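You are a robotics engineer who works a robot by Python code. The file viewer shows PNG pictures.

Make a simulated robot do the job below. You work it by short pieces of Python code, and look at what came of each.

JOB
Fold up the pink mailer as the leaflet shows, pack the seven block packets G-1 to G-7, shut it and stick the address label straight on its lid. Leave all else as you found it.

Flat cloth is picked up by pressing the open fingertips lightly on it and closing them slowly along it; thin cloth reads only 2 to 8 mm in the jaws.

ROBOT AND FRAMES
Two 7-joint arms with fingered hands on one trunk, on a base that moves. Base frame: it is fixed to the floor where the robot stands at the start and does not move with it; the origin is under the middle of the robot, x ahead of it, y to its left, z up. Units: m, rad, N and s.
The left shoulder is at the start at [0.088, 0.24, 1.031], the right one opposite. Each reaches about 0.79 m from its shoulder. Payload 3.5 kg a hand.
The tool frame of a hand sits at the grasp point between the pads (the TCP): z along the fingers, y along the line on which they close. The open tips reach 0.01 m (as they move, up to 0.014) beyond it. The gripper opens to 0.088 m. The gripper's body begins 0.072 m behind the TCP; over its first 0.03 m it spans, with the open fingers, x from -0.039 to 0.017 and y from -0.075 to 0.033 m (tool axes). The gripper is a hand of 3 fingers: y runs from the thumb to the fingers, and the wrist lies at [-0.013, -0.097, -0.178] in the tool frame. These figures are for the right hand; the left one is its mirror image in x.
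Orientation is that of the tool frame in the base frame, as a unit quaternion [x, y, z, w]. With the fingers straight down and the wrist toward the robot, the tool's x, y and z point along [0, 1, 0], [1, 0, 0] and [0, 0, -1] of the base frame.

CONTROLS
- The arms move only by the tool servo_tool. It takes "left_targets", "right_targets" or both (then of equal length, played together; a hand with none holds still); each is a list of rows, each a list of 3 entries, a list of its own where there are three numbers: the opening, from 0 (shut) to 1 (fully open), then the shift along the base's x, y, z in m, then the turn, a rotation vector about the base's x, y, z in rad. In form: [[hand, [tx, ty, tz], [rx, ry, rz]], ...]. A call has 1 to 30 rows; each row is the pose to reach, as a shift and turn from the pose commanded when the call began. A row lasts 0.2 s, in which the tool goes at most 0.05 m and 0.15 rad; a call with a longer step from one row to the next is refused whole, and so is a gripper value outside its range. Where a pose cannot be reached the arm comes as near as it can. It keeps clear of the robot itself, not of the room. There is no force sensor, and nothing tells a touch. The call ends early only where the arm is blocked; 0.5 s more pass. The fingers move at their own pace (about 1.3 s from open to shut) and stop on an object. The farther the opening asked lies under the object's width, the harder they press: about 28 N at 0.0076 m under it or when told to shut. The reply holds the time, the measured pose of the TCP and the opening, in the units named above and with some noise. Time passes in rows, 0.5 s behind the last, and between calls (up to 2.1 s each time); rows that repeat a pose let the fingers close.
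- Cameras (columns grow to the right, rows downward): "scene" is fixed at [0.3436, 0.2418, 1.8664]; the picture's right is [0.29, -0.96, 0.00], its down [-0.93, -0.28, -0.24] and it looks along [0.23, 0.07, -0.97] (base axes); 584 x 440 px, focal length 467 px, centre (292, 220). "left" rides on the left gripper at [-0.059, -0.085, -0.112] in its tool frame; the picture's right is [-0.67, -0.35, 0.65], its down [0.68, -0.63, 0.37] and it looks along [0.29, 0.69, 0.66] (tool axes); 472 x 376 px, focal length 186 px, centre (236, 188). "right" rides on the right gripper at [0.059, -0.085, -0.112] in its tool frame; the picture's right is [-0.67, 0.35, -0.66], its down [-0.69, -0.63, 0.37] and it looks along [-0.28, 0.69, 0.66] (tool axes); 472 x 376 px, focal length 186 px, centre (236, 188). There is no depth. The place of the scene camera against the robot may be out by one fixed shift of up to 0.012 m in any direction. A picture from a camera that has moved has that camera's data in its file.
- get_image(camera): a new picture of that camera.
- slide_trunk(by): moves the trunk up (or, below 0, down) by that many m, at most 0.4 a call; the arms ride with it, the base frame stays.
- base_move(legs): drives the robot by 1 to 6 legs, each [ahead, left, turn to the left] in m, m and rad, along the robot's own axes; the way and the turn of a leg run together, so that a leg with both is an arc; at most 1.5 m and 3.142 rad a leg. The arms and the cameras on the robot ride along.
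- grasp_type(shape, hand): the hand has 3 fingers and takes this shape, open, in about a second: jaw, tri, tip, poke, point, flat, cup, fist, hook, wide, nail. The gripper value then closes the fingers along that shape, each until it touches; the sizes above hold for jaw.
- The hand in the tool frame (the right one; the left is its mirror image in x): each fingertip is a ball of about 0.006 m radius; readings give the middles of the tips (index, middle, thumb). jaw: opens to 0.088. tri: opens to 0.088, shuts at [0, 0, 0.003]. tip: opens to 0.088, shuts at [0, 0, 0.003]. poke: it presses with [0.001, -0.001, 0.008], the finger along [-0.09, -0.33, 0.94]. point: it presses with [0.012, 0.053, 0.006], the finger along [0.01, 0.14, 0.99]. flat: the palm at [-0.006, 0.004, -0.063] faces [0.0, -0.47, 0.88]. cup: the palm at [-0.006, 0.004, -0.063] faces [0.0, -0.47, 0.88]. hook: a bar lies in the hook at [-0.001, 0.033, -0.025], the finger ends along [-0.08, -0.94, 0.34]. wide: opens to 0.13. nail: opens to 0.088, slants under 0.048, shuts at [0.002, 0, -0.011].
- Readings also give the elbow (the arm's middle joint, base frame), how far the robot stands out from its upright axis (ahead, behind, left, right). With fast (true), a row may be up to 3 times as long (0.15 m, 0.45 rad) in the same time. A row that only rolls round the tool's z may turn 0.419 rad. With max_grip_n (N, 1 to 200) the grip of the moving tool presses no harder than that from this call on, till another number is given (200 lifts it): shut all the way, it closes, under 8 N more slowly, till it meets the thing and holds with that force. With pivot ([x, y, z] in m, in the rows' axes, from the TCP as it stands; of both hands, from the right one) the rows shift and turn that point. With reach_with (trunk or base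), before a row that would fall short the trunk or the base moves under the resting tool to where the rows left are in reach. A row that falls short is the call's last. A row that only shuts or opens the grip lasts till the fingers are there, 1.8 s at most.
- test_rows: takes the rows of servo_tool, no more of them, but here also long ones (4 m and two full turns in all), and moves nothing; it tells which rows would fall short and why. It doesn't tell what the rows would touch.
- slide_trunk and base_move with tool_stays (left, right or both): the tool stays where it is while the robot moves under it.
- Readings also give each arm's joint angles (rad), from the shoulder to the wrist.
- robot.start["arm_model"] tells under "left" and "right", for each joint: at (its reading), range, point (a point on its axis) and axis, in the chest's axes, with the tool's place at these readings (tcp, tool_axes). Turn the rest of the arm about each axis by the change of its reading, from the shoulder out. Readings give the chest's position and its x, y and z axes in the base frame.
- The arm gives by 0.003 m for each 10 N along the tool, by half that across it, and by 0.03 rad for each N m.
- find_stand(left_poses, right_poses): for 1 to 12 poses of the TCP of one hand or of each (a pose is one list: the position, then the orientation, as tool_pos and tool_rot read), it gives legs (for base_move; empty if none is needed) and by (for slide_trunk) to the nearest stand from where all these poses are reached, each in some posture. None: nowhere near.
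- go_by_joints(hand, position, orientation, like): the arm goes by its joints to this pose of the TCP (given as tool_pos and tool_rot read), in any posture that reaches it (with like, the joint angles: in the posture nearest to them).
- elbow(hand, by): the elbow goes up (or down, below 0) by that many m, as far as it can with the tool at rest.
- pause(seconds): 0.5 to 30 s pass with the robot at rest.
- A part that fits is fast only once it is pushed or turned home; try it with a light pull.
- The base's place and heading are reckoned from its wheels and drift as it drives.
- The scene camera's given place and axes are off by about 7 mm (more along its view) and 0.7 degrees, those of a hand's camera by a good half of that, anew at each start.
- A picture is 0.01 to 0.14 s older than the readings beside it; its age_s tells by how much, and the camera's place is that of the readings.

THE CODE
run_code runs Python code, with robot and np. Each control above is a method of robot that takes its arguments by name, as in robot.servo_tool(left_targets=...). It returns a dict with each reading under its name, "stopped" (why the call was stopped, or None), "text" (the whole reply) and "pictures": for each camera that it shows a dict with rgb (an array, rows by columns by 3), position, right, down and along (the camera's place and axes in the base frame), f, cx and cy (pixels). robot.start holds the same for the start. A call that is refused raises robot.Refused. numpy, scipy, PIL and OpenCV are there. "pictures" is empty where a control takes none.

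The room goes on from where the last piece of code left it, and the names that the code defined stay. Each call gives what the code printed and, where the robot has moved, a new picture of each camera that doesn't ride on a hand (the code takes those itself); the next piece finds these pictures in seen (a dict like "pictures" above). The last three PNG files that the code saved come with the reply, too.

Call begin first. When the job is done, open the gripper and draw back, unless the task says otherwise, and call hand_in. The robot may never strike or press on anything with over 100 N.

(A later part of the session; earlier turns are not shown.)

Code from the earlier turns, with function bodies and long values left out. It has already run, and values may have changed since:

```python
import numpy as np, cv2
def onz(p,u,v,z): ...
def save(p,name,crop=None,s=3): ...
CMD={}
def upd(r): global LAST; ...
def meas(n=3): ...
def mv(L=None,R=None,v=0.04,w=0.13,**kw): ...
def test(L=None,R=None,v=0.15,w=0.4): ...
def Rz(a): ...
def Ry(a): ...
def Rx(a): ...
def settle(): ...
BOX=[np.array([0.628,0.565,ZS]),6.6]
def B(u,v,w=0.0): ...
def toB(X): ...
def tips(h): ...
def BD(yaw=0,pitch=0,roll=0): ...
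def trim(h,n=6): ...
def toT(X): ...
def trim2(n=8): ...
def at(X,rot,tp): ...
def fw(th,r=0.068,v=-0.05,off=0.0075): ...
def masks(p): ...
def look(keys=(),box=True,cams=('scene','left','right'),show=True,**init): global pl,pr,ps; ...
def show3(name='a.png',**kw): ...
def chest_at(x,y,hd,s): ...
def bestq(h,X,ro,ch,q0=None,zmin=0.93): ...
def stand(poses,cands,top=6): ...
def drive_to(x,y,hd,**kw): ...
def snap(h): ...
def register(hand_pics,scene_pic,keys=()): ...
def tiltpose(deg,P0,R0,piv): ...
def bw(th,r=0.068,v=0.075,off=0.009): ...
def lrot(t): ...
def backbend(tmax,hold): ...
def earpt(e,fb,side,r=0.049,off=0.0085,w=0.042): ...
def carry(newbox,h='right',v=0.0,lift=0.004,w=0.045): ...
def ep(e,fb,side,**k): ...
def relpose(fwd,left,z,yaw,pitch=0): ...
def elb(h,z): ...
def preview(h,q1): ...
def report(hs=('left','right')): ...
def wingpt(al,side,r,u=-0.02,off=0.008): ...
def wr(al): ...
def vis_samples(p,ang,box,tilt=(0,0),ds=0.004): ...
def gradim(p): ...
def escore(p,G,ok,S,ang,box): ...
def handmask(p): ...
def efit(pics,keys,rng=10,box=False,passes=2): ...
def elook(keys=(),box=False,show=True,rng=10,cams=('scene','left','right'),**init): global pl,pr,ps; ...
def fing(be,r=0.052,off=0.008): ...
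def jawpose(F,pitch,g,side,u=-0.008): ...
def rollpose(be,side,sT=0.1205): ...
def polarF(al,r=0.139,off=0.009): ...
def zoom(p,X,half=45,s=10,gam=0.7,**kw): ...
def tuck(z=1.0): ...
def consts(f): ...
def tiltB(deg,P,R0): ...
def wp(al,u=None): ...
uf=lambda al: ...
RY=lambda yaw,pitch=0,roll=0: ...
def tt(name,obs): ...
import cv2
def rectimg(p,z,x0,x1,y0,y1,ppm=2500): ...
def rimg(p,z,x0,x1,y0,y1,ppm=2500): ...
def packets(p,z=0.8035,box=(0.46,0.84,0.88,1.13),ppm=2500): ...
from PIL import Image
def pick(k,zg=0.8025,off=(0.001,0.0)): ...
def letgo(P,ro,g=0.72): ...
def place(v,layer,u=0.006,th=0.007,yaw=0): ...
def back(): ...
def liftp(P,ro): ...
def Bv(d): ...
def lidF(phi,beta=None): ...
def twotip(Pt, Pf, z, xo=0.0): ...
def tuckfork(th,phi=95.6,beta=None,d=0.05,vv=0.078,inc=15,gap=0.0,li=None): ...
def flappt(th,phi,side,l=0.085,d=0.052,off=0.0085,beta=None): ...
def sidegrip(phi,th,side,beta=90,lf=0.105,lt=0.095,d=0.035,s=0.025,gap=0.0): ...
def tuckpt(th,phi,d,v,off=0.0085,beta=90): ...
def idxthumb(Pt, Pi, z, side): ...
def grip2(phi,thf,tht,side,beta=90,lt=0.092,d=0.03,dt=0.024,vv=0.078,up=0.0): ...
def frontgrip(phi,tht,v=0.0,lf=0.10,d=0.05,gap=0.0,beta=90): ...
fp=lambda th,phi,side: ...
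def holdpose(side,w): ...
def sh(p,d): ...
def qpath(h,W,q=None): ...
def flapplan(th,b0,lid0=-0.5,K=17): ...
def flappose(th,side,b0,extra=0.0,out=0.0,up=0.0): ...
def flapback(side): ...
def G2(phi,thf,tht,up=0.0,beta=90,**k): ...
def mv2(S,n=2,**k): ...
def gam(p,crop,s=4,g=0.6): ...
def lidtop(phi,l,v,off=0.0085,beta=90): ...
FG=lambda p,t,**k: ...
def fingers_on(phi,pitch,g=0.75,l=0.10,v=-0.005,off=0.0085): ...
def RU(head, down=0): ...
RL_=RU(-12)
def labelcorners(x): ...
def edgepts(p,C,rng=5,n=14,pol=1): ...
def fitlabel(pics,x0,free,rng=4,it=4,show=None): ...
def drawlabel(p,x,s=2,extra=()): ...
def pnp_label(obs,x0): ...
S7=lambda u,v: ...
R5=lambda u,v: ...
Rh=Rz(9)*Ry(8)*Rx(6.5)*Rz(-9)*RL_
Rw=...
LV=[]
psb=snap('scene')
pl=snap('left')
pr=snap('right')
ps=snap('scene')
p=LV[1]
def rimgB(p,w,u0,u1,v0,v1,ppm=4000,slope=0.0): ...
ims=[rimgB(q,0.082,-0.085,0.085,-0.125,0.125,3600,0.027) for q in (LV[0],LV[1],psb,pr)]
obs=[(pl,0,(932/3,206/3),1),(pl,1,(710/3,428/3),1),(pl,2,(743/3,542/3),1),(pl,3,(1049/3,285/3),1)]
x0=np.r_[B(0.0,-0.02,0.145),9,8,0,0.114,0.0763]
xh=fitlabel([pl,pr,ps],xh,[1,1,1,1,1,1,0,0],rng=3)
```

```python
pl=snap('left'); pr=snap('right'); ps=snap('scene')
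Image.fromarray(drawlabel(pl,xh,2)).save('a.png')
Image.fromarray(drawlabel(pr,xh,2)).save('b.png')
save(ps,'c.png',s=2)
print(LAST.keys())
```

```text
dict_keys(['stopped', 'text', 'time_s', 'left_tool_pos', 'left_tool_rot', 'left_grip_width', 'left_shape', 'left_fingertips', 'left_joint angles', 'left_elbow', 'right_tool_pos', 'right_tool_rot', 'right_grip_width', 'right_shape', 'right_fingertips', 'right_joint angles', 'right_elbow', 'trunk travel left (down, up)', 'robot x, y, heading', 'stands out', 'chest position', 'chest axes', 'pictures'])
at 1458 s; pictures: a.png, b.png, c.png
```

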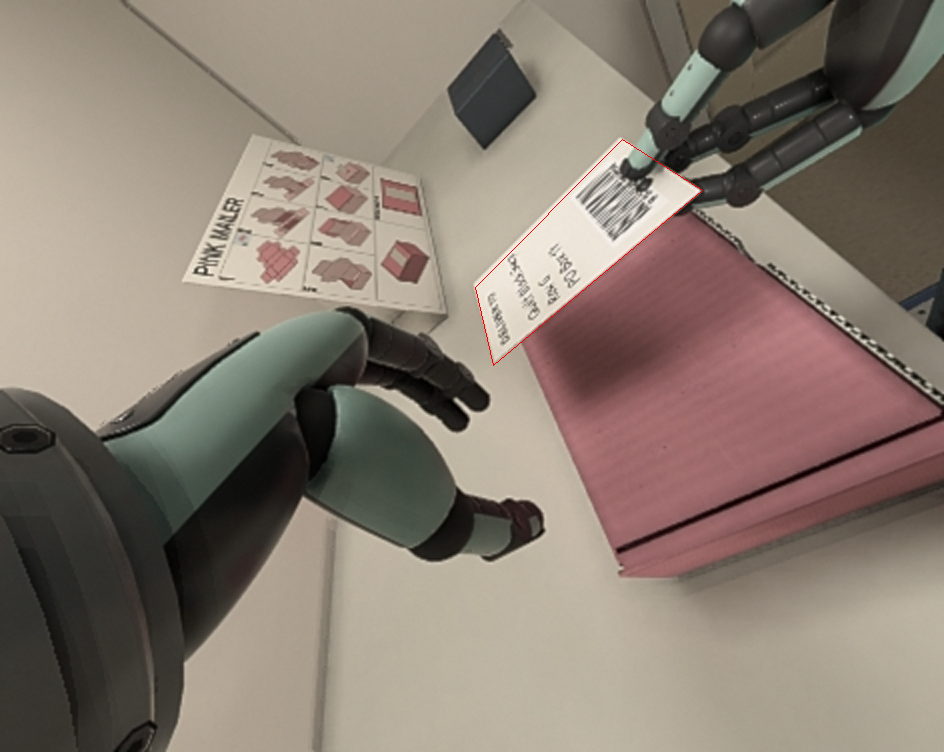

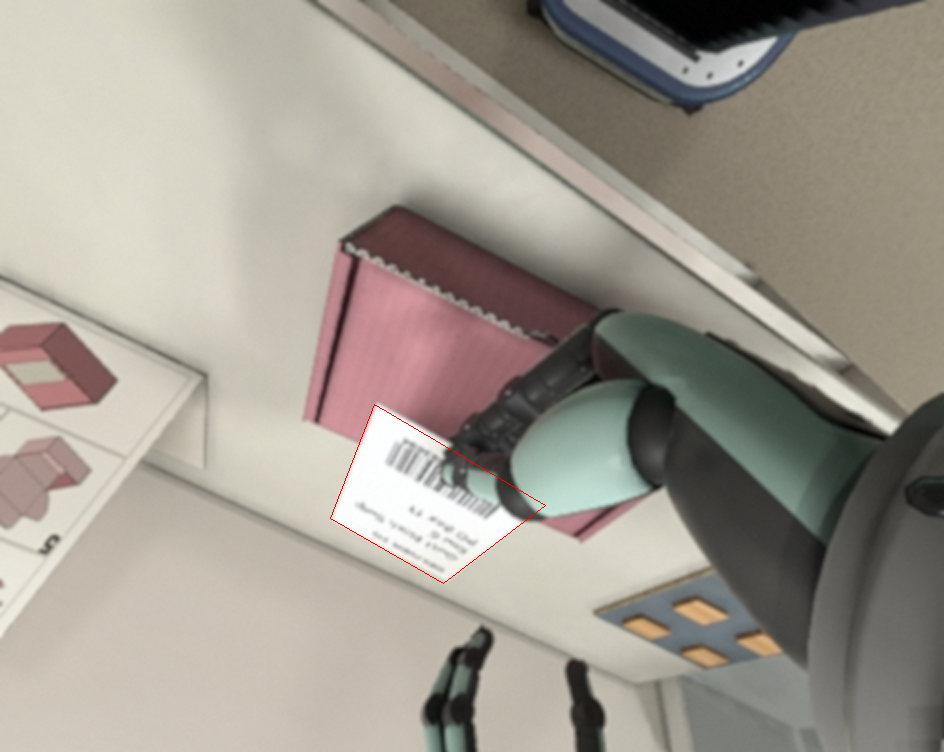

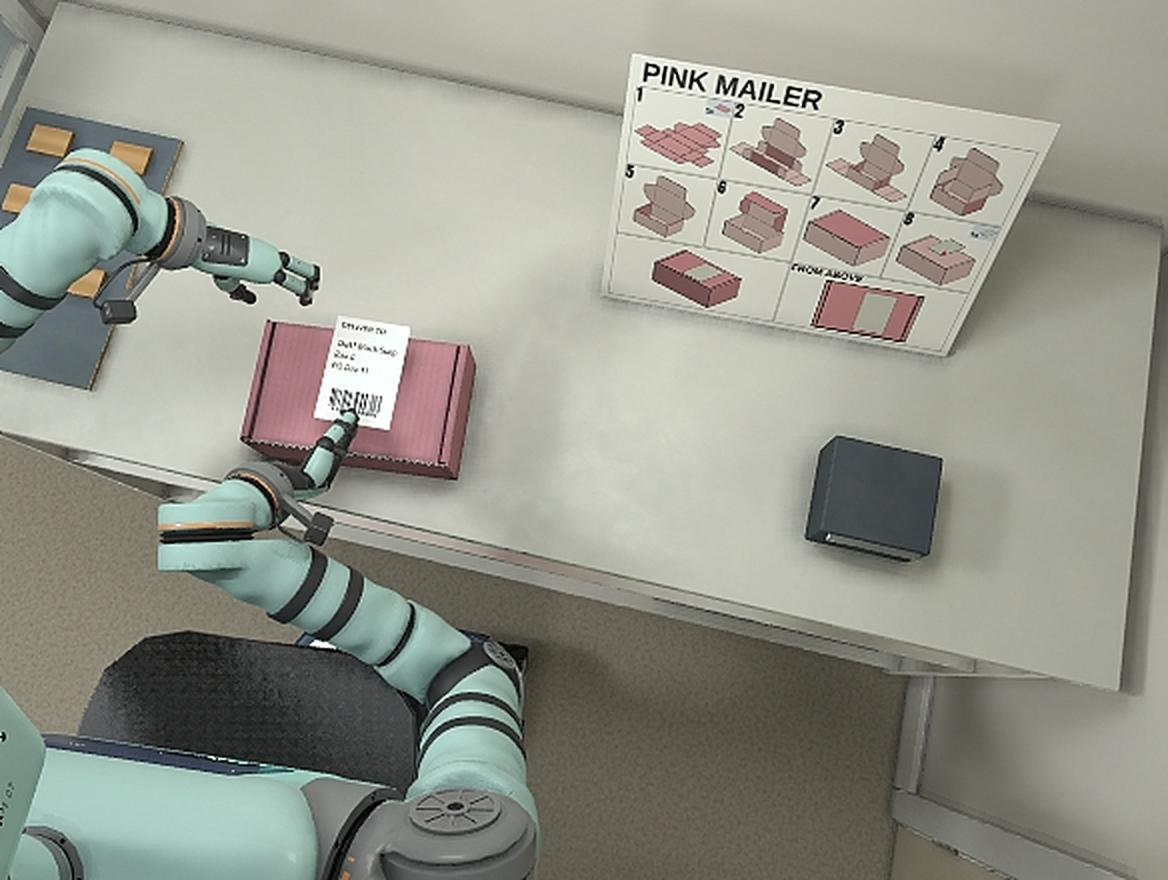

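```python
def lrot(x): return Rz(x[3])*Ry(x[4])*Rx(x[5])
def inhand(x):
    p,r=CMD['right'][0],CMD['right'][1]
    return r.inv().apply(x[:3]-p), r.inv()*lrot(x)
LH=inhand(xh); print(LH[0], LH[1].as_matrix().round(3))
def handfor(far,yaw,pitch,roll=0,LH_=None):
    LH_=LH_ or LH
    Rm=Rz(yaw)*Ry(pitch)*Rx(roll); c=np.asarray(far)-Rm.apply([0.057,0,0])
    r=Rm*LH_[1].inv(); return c-r.apply(LH_[0]), r
def labelnow(LH_=None):
    LH_=LH_ or LH
    p,r=CMD['right'][0],CMD['right'][1]
    e=(r*LH_[1]).as_euler('ZYX',degrees=True)
    return np.r_[p+r.apply(LH_[0]),e,0.114,0.0763]
print(labelnow())
P1=handfor(B(0.056,-0.02,0.115),9.0,12); P2=handfor(B(0.056,-0.02,0.085),9.0,12)
print(toB(P1[0]),toB(P2[0]),(Rz(9).inv()*P2[1]).as_matrix().round(3))
test(R=[(P1[0],P1[1],0.0),(P2[0],P2[1],0.0),(P2[0]-0.04*P2[1].apply([0,0,1]),P2[1],0.0)])
print(tips('right'), LAST['right_grip_width'])
```

```text
[-0.01671552 -0.00889463  0.04788408] [[-0.352 -0.935  0.031]
 [-0.072 -0.006 -0.997]
 [ 0.933 -0.354 -0.065]]
[0.56718114 0.53852997 0.93304763 8.33132606 3.99848014 6.95922144
 0.114      0.0763    ]
[-0.05093215 -0.01876373  0.13239342] [-0.05093215 -0.01876373  0.10239342] [[-0.338 -0.278  0.899]
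 [-0.935 -0.006 -0.354]
 [ 0.104 -0.961 -0.258]]
3 rows: every row is in reach
right fingertips at the last pose, as now bent (base frame): [[0.475, 0.538, 0.896], [0.477, 0.551, 0.894], [0.476, 0.543, 0.903]]
[[ 0.0042  0.0009  0.0033]
 [-0.009   0.0021  0.0025]
 [ 0.0004 -0.0063  0.0023]] 0.0002
at 1458 s; pictures: scene
```

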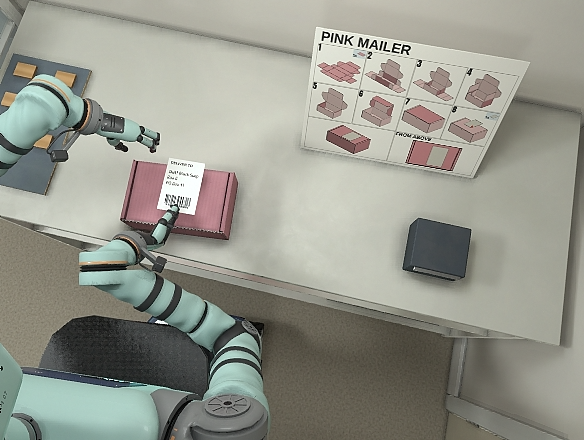

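```python
mv(R=[(P1[0],P1[1],0.0,6)],v=0.02,max_grip_n=10)
robot.pause(seconds=0.6)
pl=snap('left'); pr=snap('right'); ps=snap('scene')
x0=labelnow(); print(x0)
xa=fitlabel([pl],x0,[1,1,1,1,1,1,0,0])
xb=fitlabel([pl,pr],x0,[1,1,1,1,1,1,0,0])
xc=fitlabel([pl,pr,ps],x0,[1,1,1,1,1,1,0,0])
for x in (x0,xa,xb,xc): print(np.round([toB(c) for c in labelcorners(x)],4).tolist())
Image.fromarray(drawlabel(pl,xa,2)).save('a.png')
Image.fromarray(drawlabel(pr,xa,2)).save('b.png')
```

```text
right err mm [-1.6 -0.2  1.8] rot [-0.001 -0.001  0.002] w 0.0002 q [ 0.5 -0.1 -0.9  1.9  0.8 -2.8 -0.8] el [0.3  0.35 0.92]
[5.63371252e-01 5.41284651e-01 9.10350966e-01 9.00000000e+00
 1.20000000e+01 3.18055468e-15 1.14000000e-01 7.63000000e-02]
label [ 0.5623  0.5377  0.9095  9.0339 11.9171 -3.1849  0.114   0.0763] n [50] rms 0.1
label [ 0.5618  0.5396  0.9099  8.9942 11.9281 -1.0128  0.114   0.0763] n [50, 46] rms 0.87
label [ 0.5622  0.5396  0.9102  8.9896 12.3729 -1.4459  0.114   0.0763] n [50, 46, 50] rms 1.05
[[-0.0555, -0.0582, 0.1387], [0.056, -0.0582, 0.115], [0.056, 0.0181, 0.115], [-0.0555, 0.0182, 0.1387]]
[[-0.0567, -0.0615, 0.1398], [0.0548, -0.0614, 0.1163], [0.0539, 0.0148, 0.1121], [-0.0576, 0.0147, 0.1357]]
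[[-0.0572, -0.0596, 0.1388], [0.0543, -0.0596, 0.1153], [0.0541, 0.0167, 0.114], [-0.0575, 0.0167, 0.1375]]
[[-0.0567, -0.0596, 0.1398], [0.0547, -0.0596, 0.1154], [0.0543, 0.0167, 0.1135], [-0.0571, 0.0167, 0.1379]]
at 1460 s; pictures: scene, a.png, b.png
```

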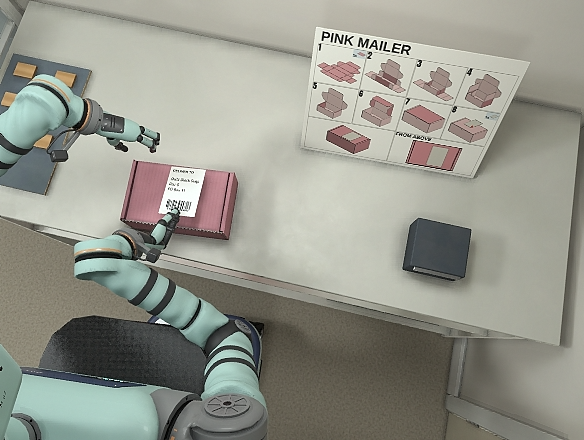

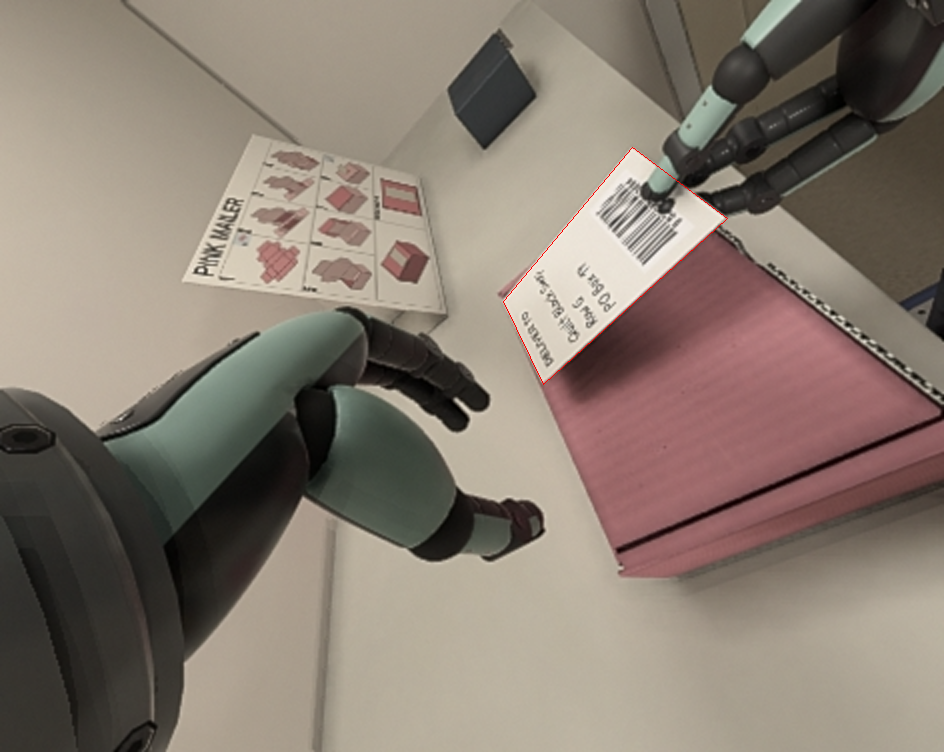

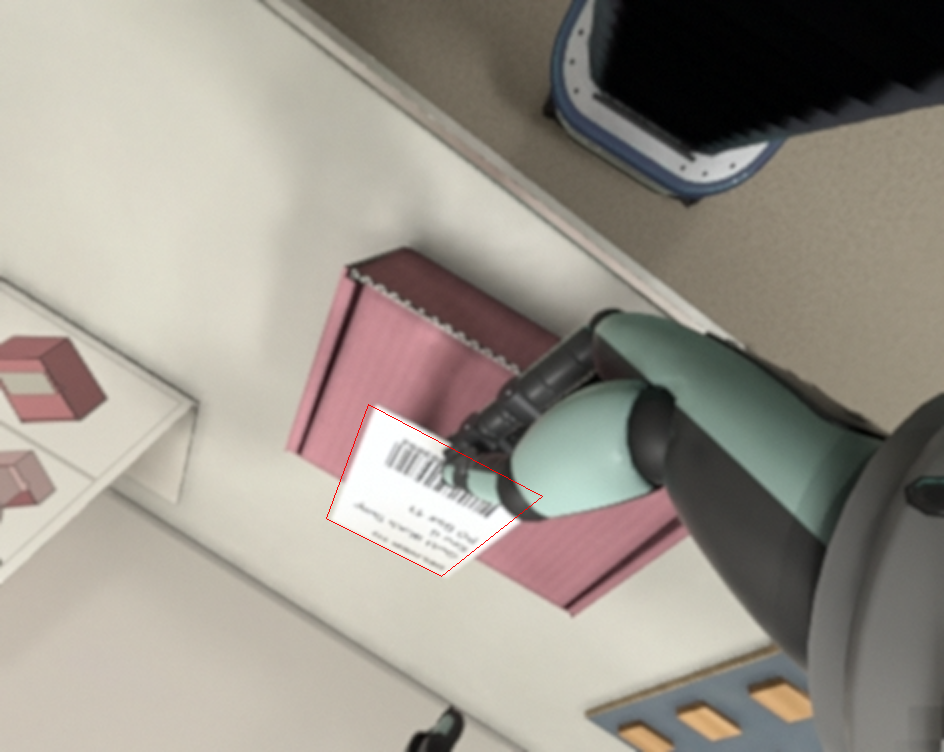

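```python
xm=(xb+xc)/2; LH=inhand(xm)
P2=handfor(B(0.056,-0.02,0.089),9.1,12)
print(toB(P2[0]))
mv(R=[(P2[0],P2[1],0.0,8)],v=0.02)
robot.pause(seconds=0.6)
pl=snap('left'); pr=snap('right'); ps=snap('scene')
x0=labelnow(); print(x0)
xa=fitlabel([pl],x0,[1,1,1,1,1,1,0,0])
xb=fitlabel([pl,pr],x0,[1,1,1,1,1,1,0,0])
xc=fitlabel([pl,pr,ps],x0,[1,1,1,1,1,1,0,0])
for x in (x0,xa,xb,xc): print(np.round([toB(c) for c in labelcorners(x)],4).tolist())
save(pl,'a.png',crop=(220,40,472,310),s=4)
save(pr,'b.png',crop=(120,110,380,330),s=4)
Image.fromarray(rimgB(pl,0.082,-0.10,0.10,-0.13,0.13,4000,0.028)).save('c.png')
```

```text
[-0.04931474 -0.01741223  0.10663934]
right err mm [-1.7 -0.6  1.7] rot [-0.008  0.003  0.001] w 0.0002 q [ 0.5  0.  -0.9  1.9  0.8 -2.7 -0.8] el [0.31 0.33 0.92]
[5.63386559e-01 5.41188553e-01 8.84350966e-01 9.10000000e+00
 1.20000000e+01 5.56597069e-15 1.14000000e-01 7.63000000e-02]
label [ 0.564   0.5401  0.8844  9.1498 11.6131 -2.2284  0.114   0.0763] n [50] rms 0.07
label [ 0.5635  0.5419  0.8843  9.0996 11.6661  0.6618  0.114   0.0763] n [50, 46] rms 1.15
label [ 0.5638  0.5417  0.8844  9.1815 11.8891  0.4806  0.114   0.0763] n [50, 46, 50] rms 1.22
[[-0.0554, -0.0583, 0.1127], [0.0561, -0.0581, 0.089], [0.0559, 0.0181, 0.089], [-0.0556, 0.018, 0.1127]]
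[[-0.0548, -0.0596, 0.1138], [0.0569, -0.0593, 0.0909], [0.0561, 0.017, 0.0879], [-0.0556, 0.0167, 0.1109]]
[[-0.0554, -0.0577, 0.1119], [0.0562, -0.0575, 0.0888], [0.0563, 0.0188, 0.0897], [-0.0554, 0.0186, 0.1127]]
[[-0.055, -0.0579, 0.1123], [0.0566, -0.0576, 0.0889], [0.0565, 0.0187, 0.0895], [-0.0551, 0.0184, 0.113]]
at 1463 s; pictures: scene, a.png, b.png, c.png
```

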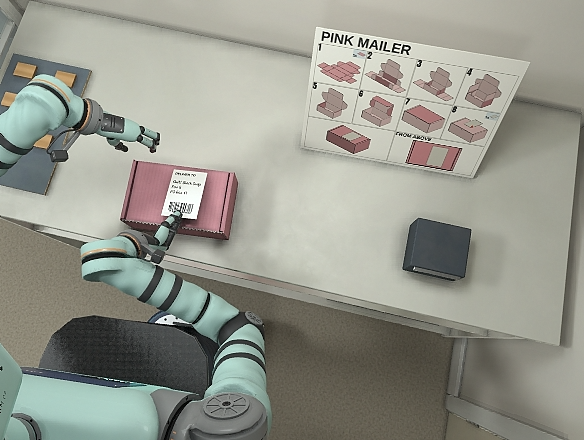

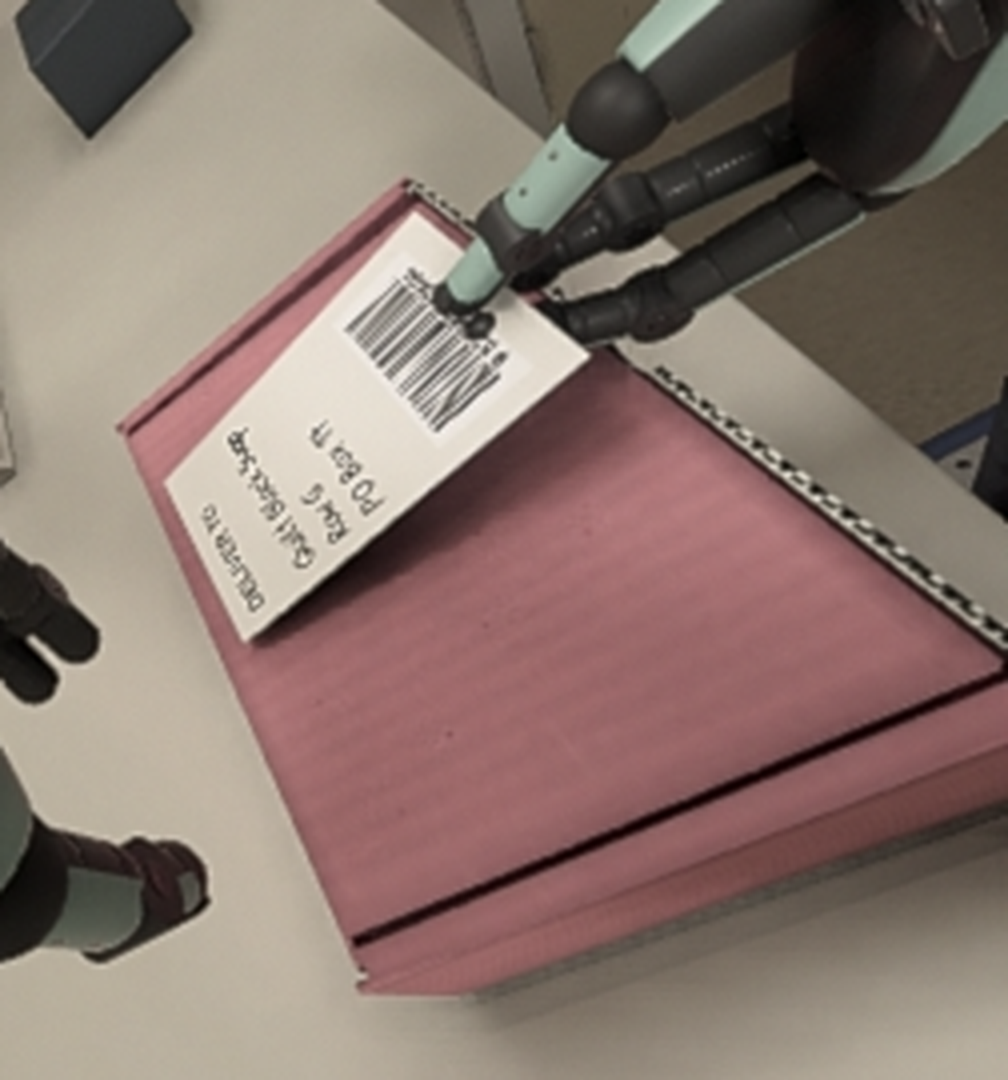

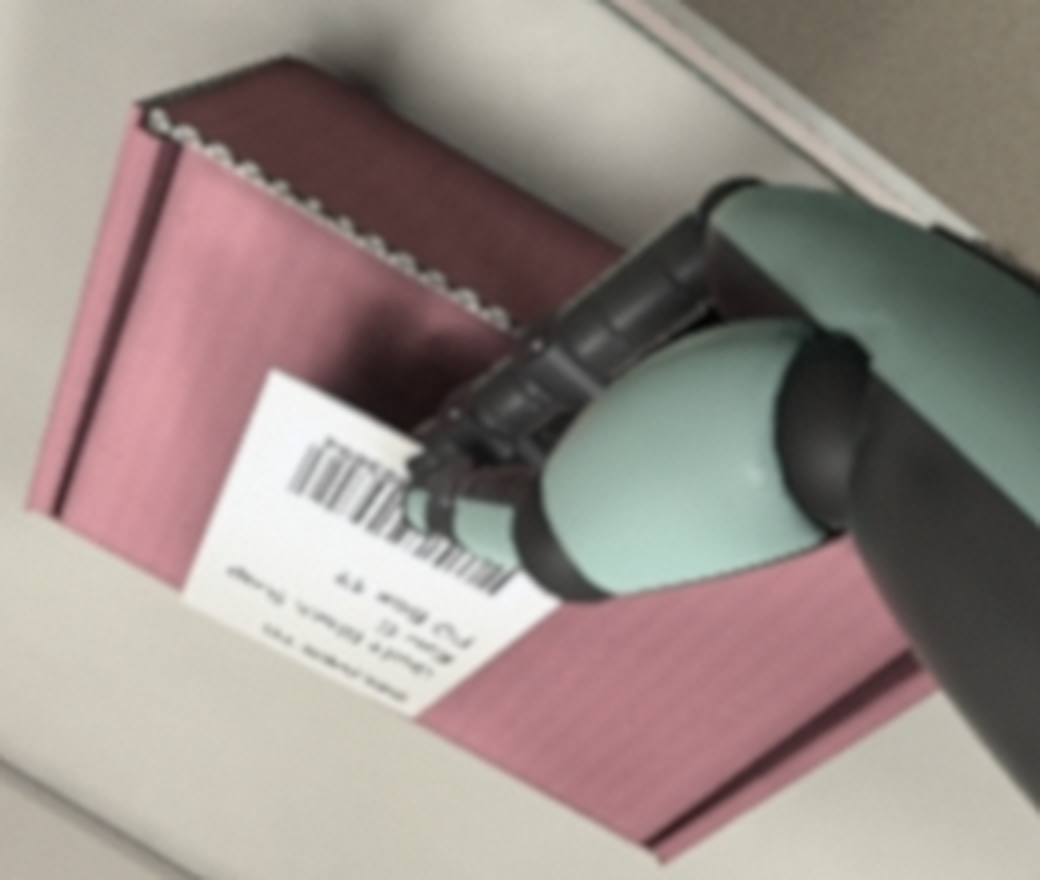

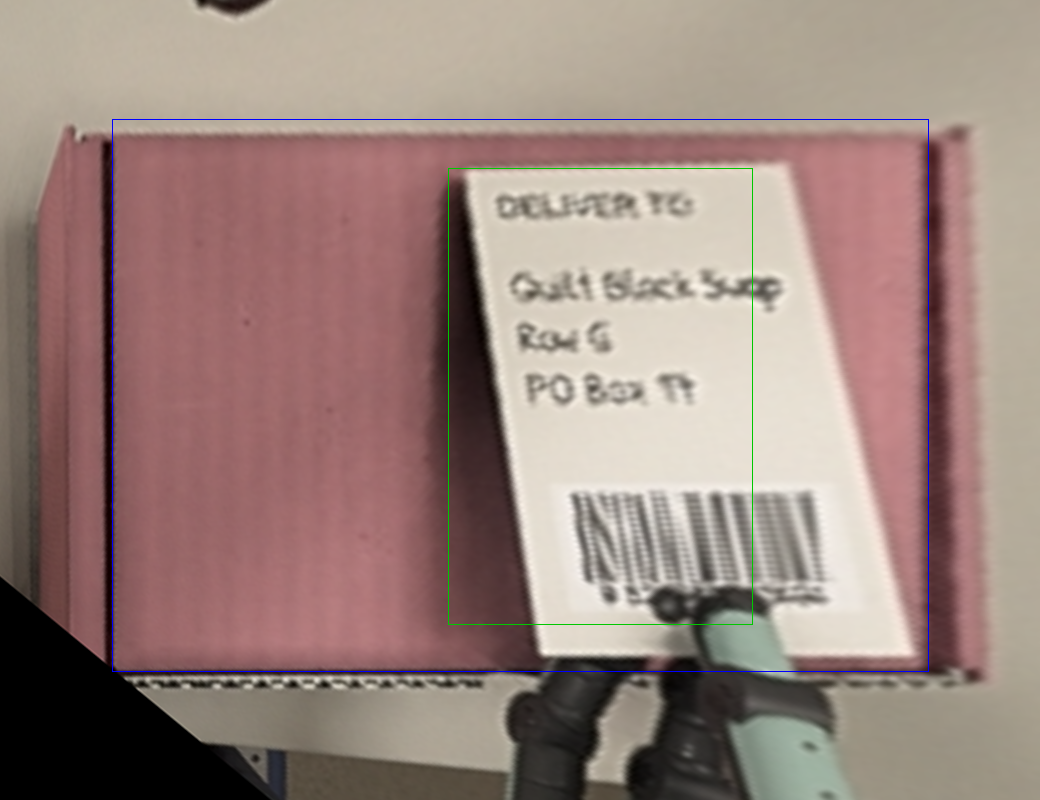

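```python
xm=(xb+xc)/2; LH=inhand(xm)
P3=handfor(B(0.056,-0.02,0.0848),9.1,12)
print(toB(P3[0]))
RLp=BD(-85,0)
print(tips('left'))
tl=tips('left'); mid=(tl[0]+tl[2])/2
def leftat(u,v,w,rot=None):
    rot=rot or RLp
    return at(B(u,v,w),rot,mid)
test(L=[(leftat(0.041,-0.02,0.13),RLp,0.5),(leftat(0.041,-0.02,0.087),RLp,0.5)])
mv(R=[(P3[0],P3[1],0.0,4)],v=0.02)
mv(L=[(leftat(0.041,-0.02,0.14),RLp,0.5),(leftat(0.041,-0.02,0.105),RLp,0.5,4)],v=0.03)
robot.pause(seconds=0.6)
m=meas(6); print('left meas-cmd',np.round((m['left'][0]-CMD['left'][0])*1000,1),'right',np.round((m['right'][0]-CMD['right'][0])*1000,1))
print(np.round([toB(m['left'][0]+m['left'][1].apply(t)) for t in tips('left')],4))
pl=snap('left'); pr=snap('right'); ps=snap('scene')
x0=labelnow(); print(x0)
xa=fitlabel([pl],x0,[1,1,1,1,1,1,0,0])
for x in (x0,xa): print(np.round([toB(c) for c in labelcorners(x)],4).tolist())
save(pl,'a.png',s=2.4)
save(pr,'b.png',crop=(120,110,380,376),s=4)
Image.fromarray(rimgB(pl,0.082,-0.10,0.10,-0.13,0.13,4000,0.028)).save('c.png')
```

```text
[-0.04964335 -0.01798637  0.10262213]
[[-0.0057  0.0279  0.003 ]
 [ 0.0088  0.0273  0.0029]
 [-0.0004 -0.0283  0.0027]]
2 rows: every row is in reach
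left fingertips at the last pose, as now bent (base frame): [[0.608, 0.52, 0.87], [0.622, 0.523, 0.87], [0.599, 0.575, 0.87]]
right err mm [-1.7  1.   1.4] rot [0.001 0.001 0.001] w 0.0002 q [ 0.5  0.  -1.   1.9  0.8 -2.7 -0.8] el [0.32 0.33 0.92]
left err mm [-0.3  0.5 -0.3] rot [0.003 0.004 0.   ] w 0.0434 q [ 1.   0.3 -0.7  1.4  1.6 -1.5 -0.2] el [0.37 0.82 1.03]
left meas-cmd [-0.3  0.5 -0.3] right [-1.7  0.7  1.5]
[[ 0.0406 -0.0477  0.1045]
 [ 0.0549 -0.0458  0.1045]
 [ 0.0409  0.0088  0.105 ]]
[ 5.63386559e-01  5.41188553e-01  8.80150966e-01  9.10000000e+00
  1.20000000e+01 -2.38541601e-15  1.14000000e-01  7.63000000e-02]
label [ 0.5633  0.5385  0.8774  9.1938 10.7965 -4.3844  0.114   0.0763] n [26] rms 0.06
[[-0.0554, -0.0583, 0.1085], [0.0561, -0.0581, 0.0848], [0.0559, 0.0181, 0.0848], [-0.0556, 0.018, 0.1085]]
[[-0.0556, -0.0609, 0.1074], [0.0564, -0.0606, 0.0861], [0.055, 0.0155, 0.0803], [-0.0569, 0.0151, 0.1017]]
at 1470 s; pictures: scene, a.png, b.png, c.png
```

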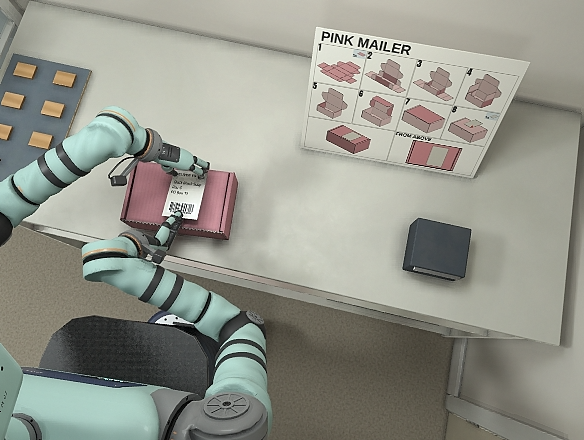

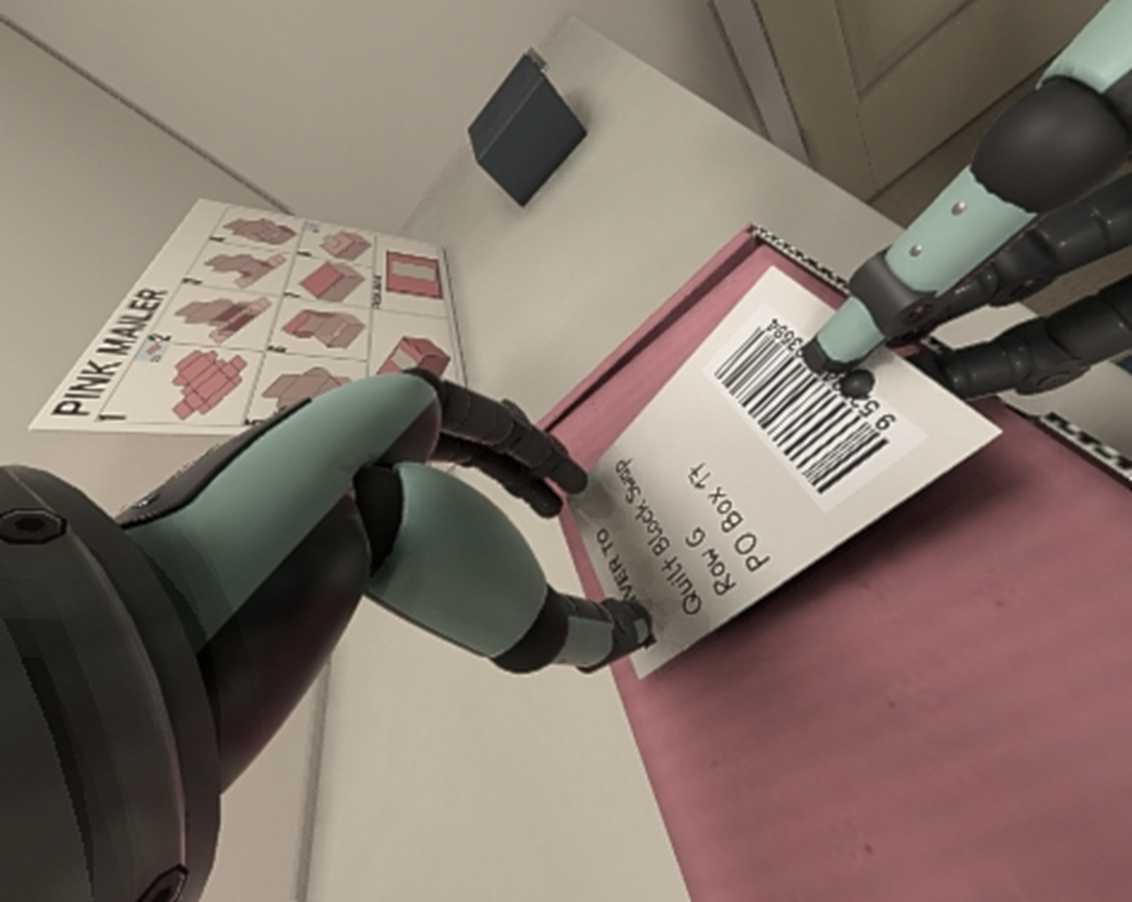

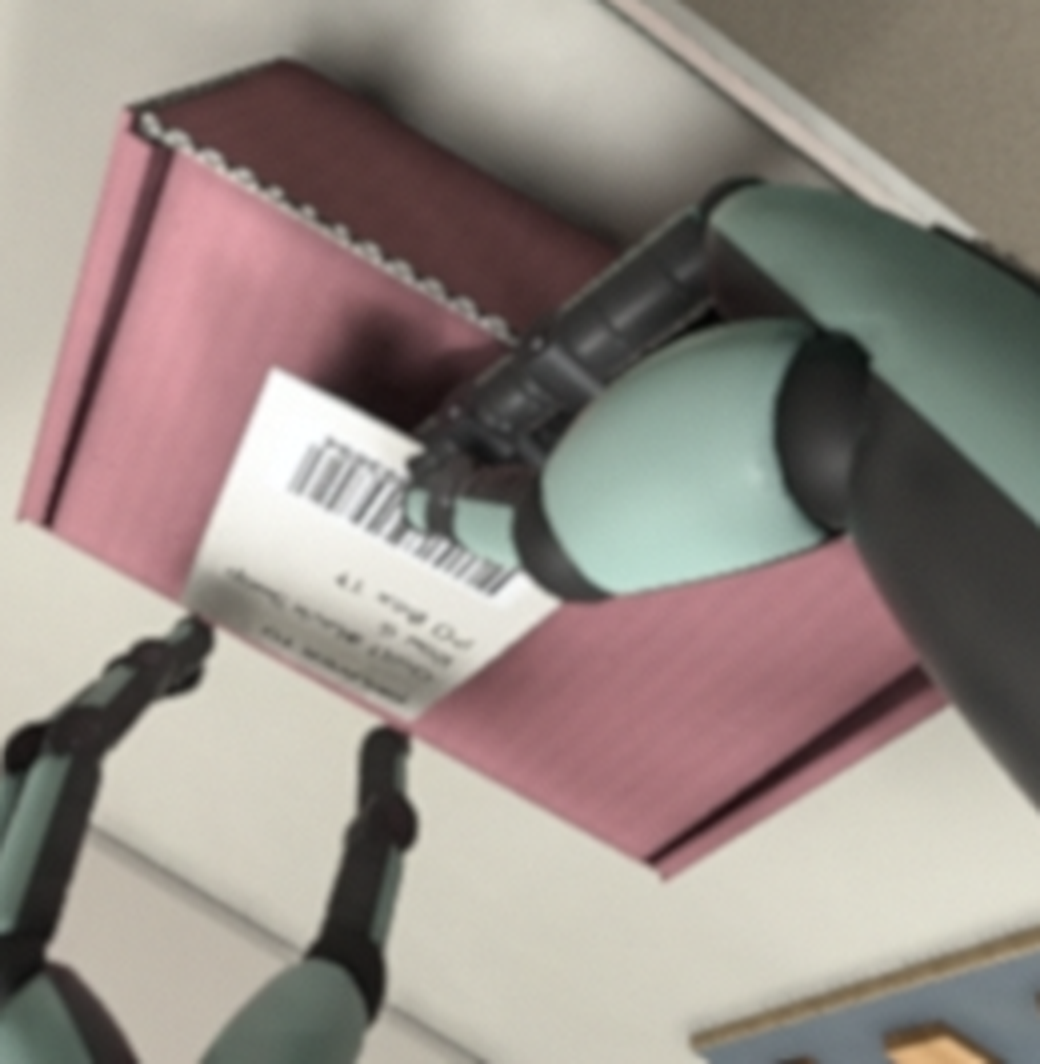

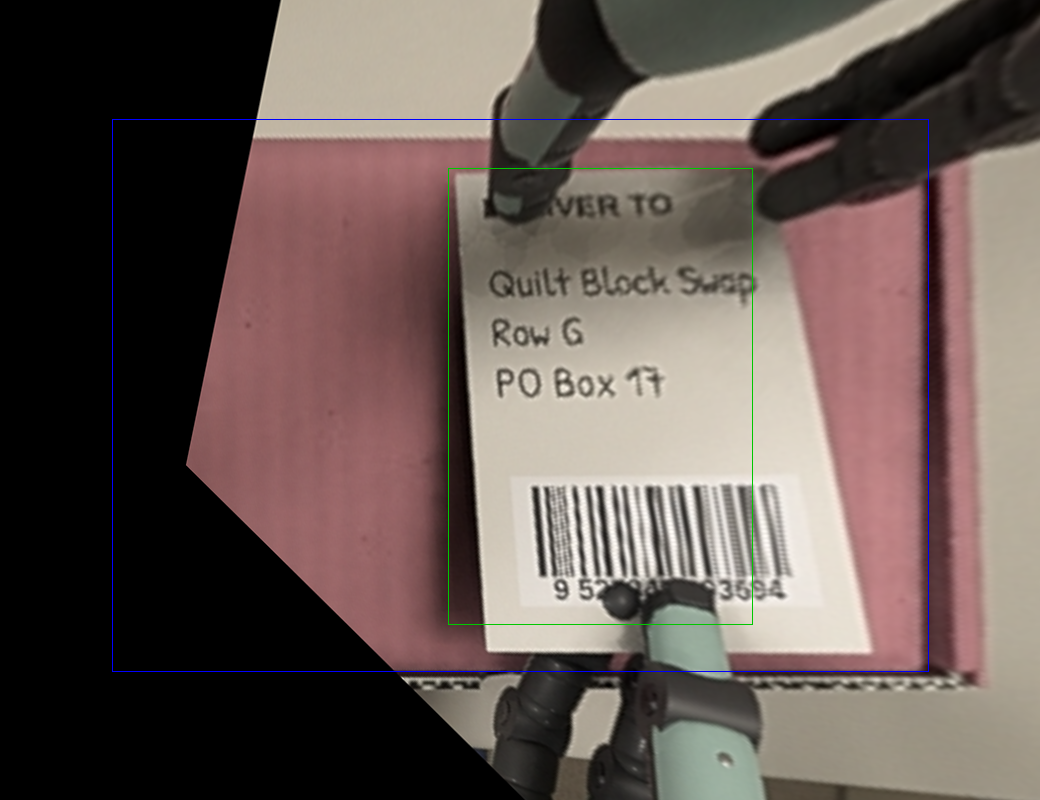

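```python
def lstep(w,u=0.041,v=-0.02,g=0.5):
    mv(L=[(leftat(u,v,w),RLp,g,2)],v=0.02,quiet=True)
    m=meas(6)
    print(w,'L',np.round((m['left'][0]-CMD['left'][0])*1000,1),np.round((m['left'][1]*CMD['left'][1].inv()).as_rotvec(),3),'R',np.round((m['right'][0]-CMD['right'][0])*1000,1),np.round(tips('left')[:,1:],4).tolist())
for w in (0.098,0.095,0.093,0.091,0.089): lstep(w)
pl=snap('left'); pr=snap('right')
x0=labelnow()
xa=fitlabel([pl],x0,[1,1,1,1,1,1,0,0])
save(pl,'a.png',s=2.4)
save(pr,'b.png',crop=(120,110,380,376),s=4)
Image.fromarray(rimgB(pl,0.082,-0.10,0.10,-0.13,0.13,4000,0.028)).save('c.png')
```

```text
0.098 L [-0.4 -1.7 -0.4] [0.003 0.004 0.   ] R [-1.7  0.7  1.5] [[0.0279, 0.003], [0.0273, 0.0029], [-0.0283, 0.0027]]
0.095 L [-0.  -0.1 -0.7] [0.003 0.004 0.   ] R [-1.7  0.7  1.5] [[0.0279, 0.003], [0.0273, 0.0029], [-0.0283, 0.0027]]
0.093 L [-0.8 -0.1 -1.3] [0.003 0.004 0.   ] R [-1.7  0.7  1.5] [[0.0279, 0.003], [0.0273, 0.0029], [-0.0283, 0.0027]]
0.091 L [0.1 0.5 0.5] [0.001 0.004 0.   ] R [-1.8  0.7  1.4] [[0.0279, 0.003], [0.0273, 0.0029], [-0.0286, 0.0032]]
0.089 L [-0.5 -0.4  2.9] [-0.     0.004  0.003] R [-2.   0.7  1.4] [[0.0276, 0.0031], [0.0273, 0.0029], [-0.029, 0.0031]]
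label [ 0.563   0.5387  0.8769  9.1049 13.2945 -1.5943  0.114   0.0763] n [27] rms 0.06
at 1488 s; pictures: scene, a.png, b.png, c.png
```

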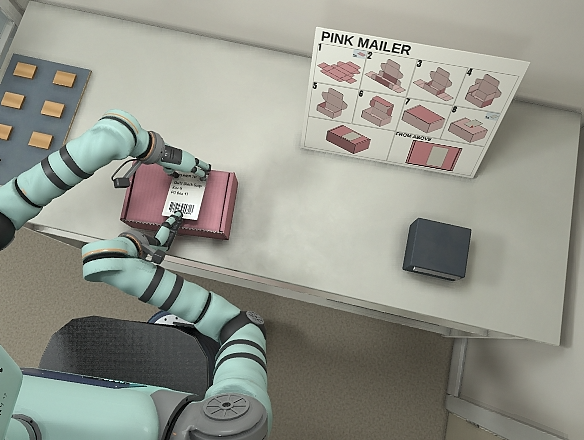

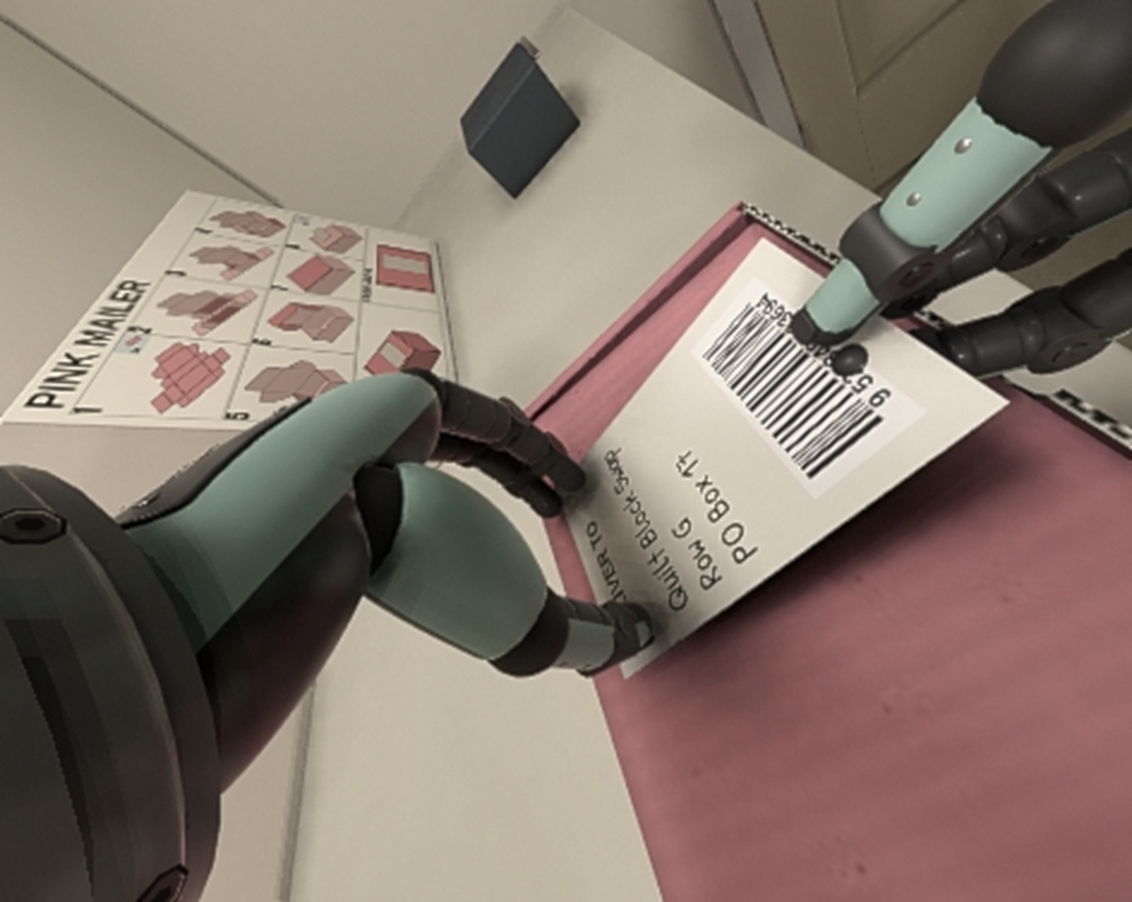

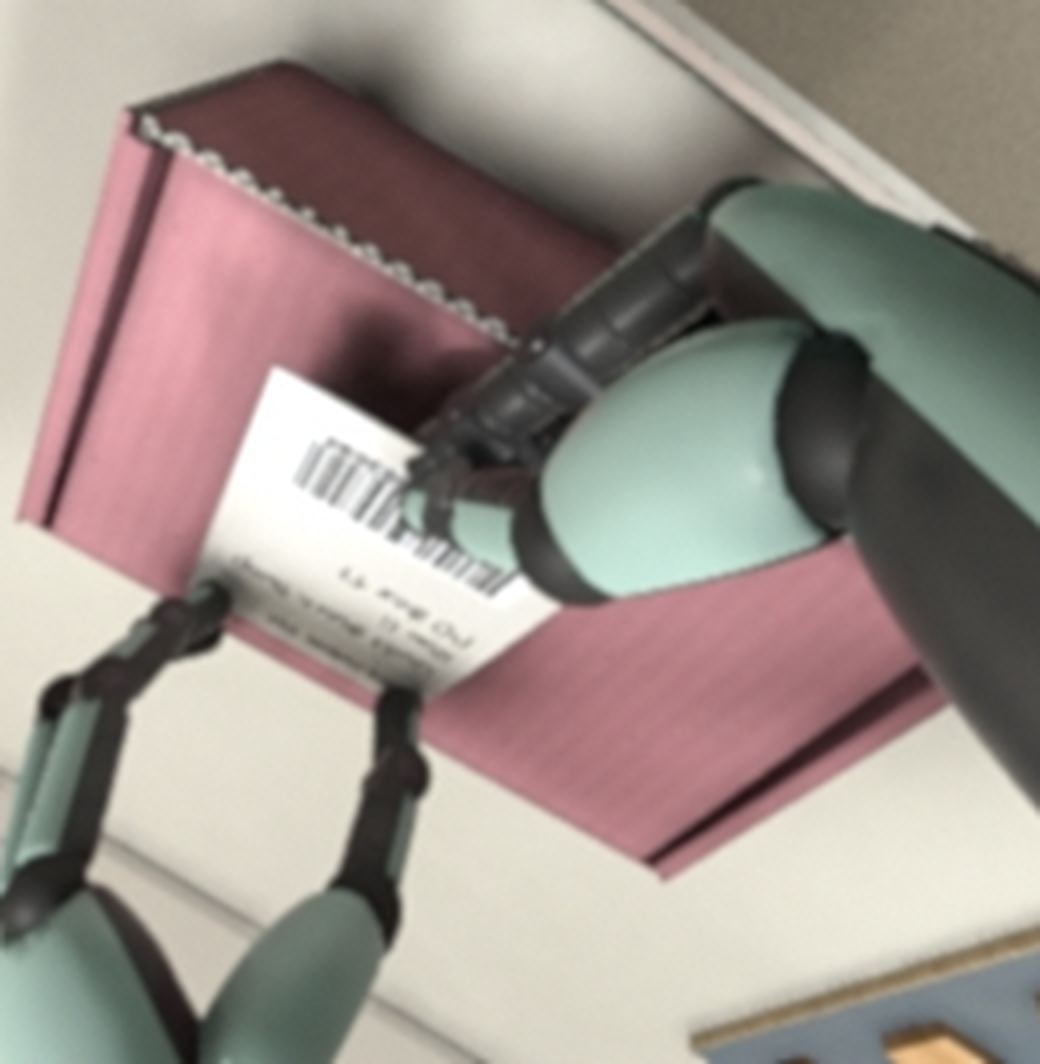

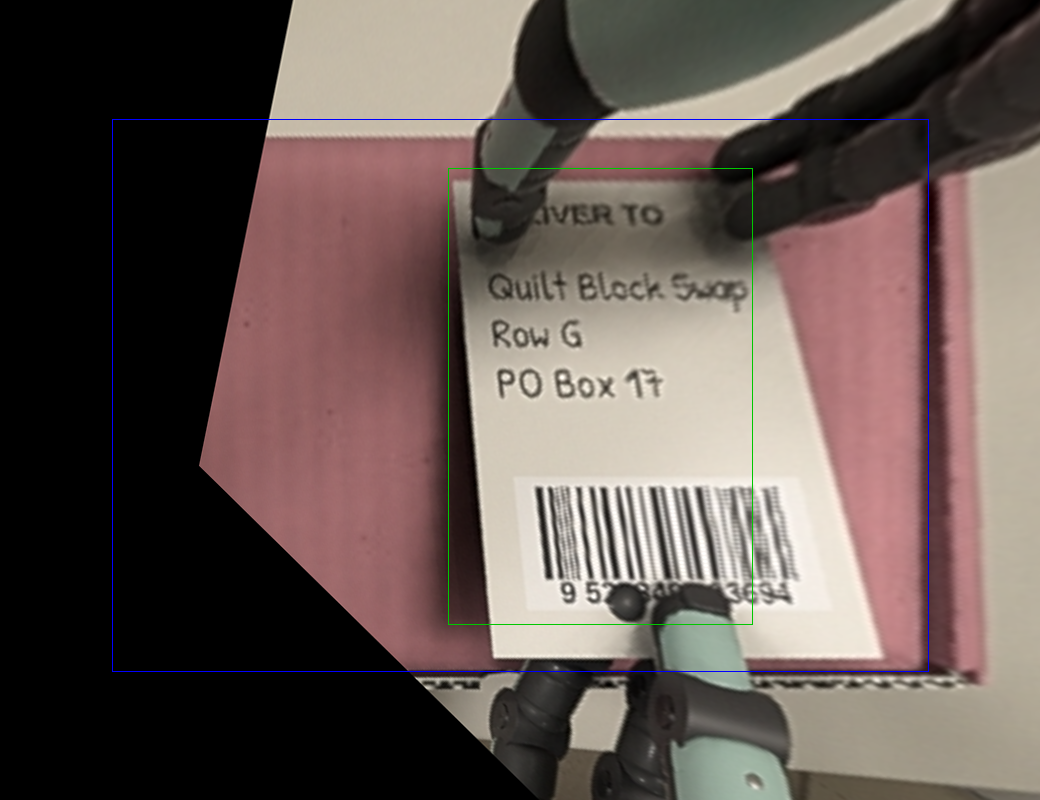

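```python
pR,rR=CMD['right'][0].copy(),CMD['right'][1]
mv(R=[(pR+[0,0,0.002],rR,0.0,1),(pR+[0,0,0.006],rR,0.09,3),(pR+[0,0,0.006],rR,0.09,2)],v=0.02)
print(tips('right'))
m=meas(6); print('L',np.round((m['left'][0]-CMD['left'][0])*1000,1),'R',np.round((m['right'][0]-CMD['right'][0])*1000,1))
pl=snap('left'); pr=snap('right')
xa=fitlabel([pl],xa,[1,1,1,1,1,1,0,0],rng=6)
save(pl,'a.png',s=2.4)
save(pr,'b.png',crop=(120,110,380,376),s=4)
Image.fromarray(rimgB(pl,0.082,-0.10,0.10,-0.13,0.13,4000,0.028)).save('c.png')
```

```text
right err mm [-3.4 -0.2  1. ] rot [0.001 0.003 0.002] w 0.0135 q [ 0.5  0.  -0.9  1.9  0.8 -2.7 -0.8] el [0.31 0.33 0.92]
[[ 0.005   0.0129  0.0025]
 [-0.0091  0.0132  0.0029]
 [ 0.0002 -0.0107  0.0019]]
L [-0.8  0.8  2.5] R [-3.3 -0.2  0.9]
label [ 0.5627  0.5375  0.875   9.5091 12.5372 -1.9067  0.114   0.0763] n [24] rms 0.05
at 1493 s; pictures: scene, a.png, b.png, c.png
```

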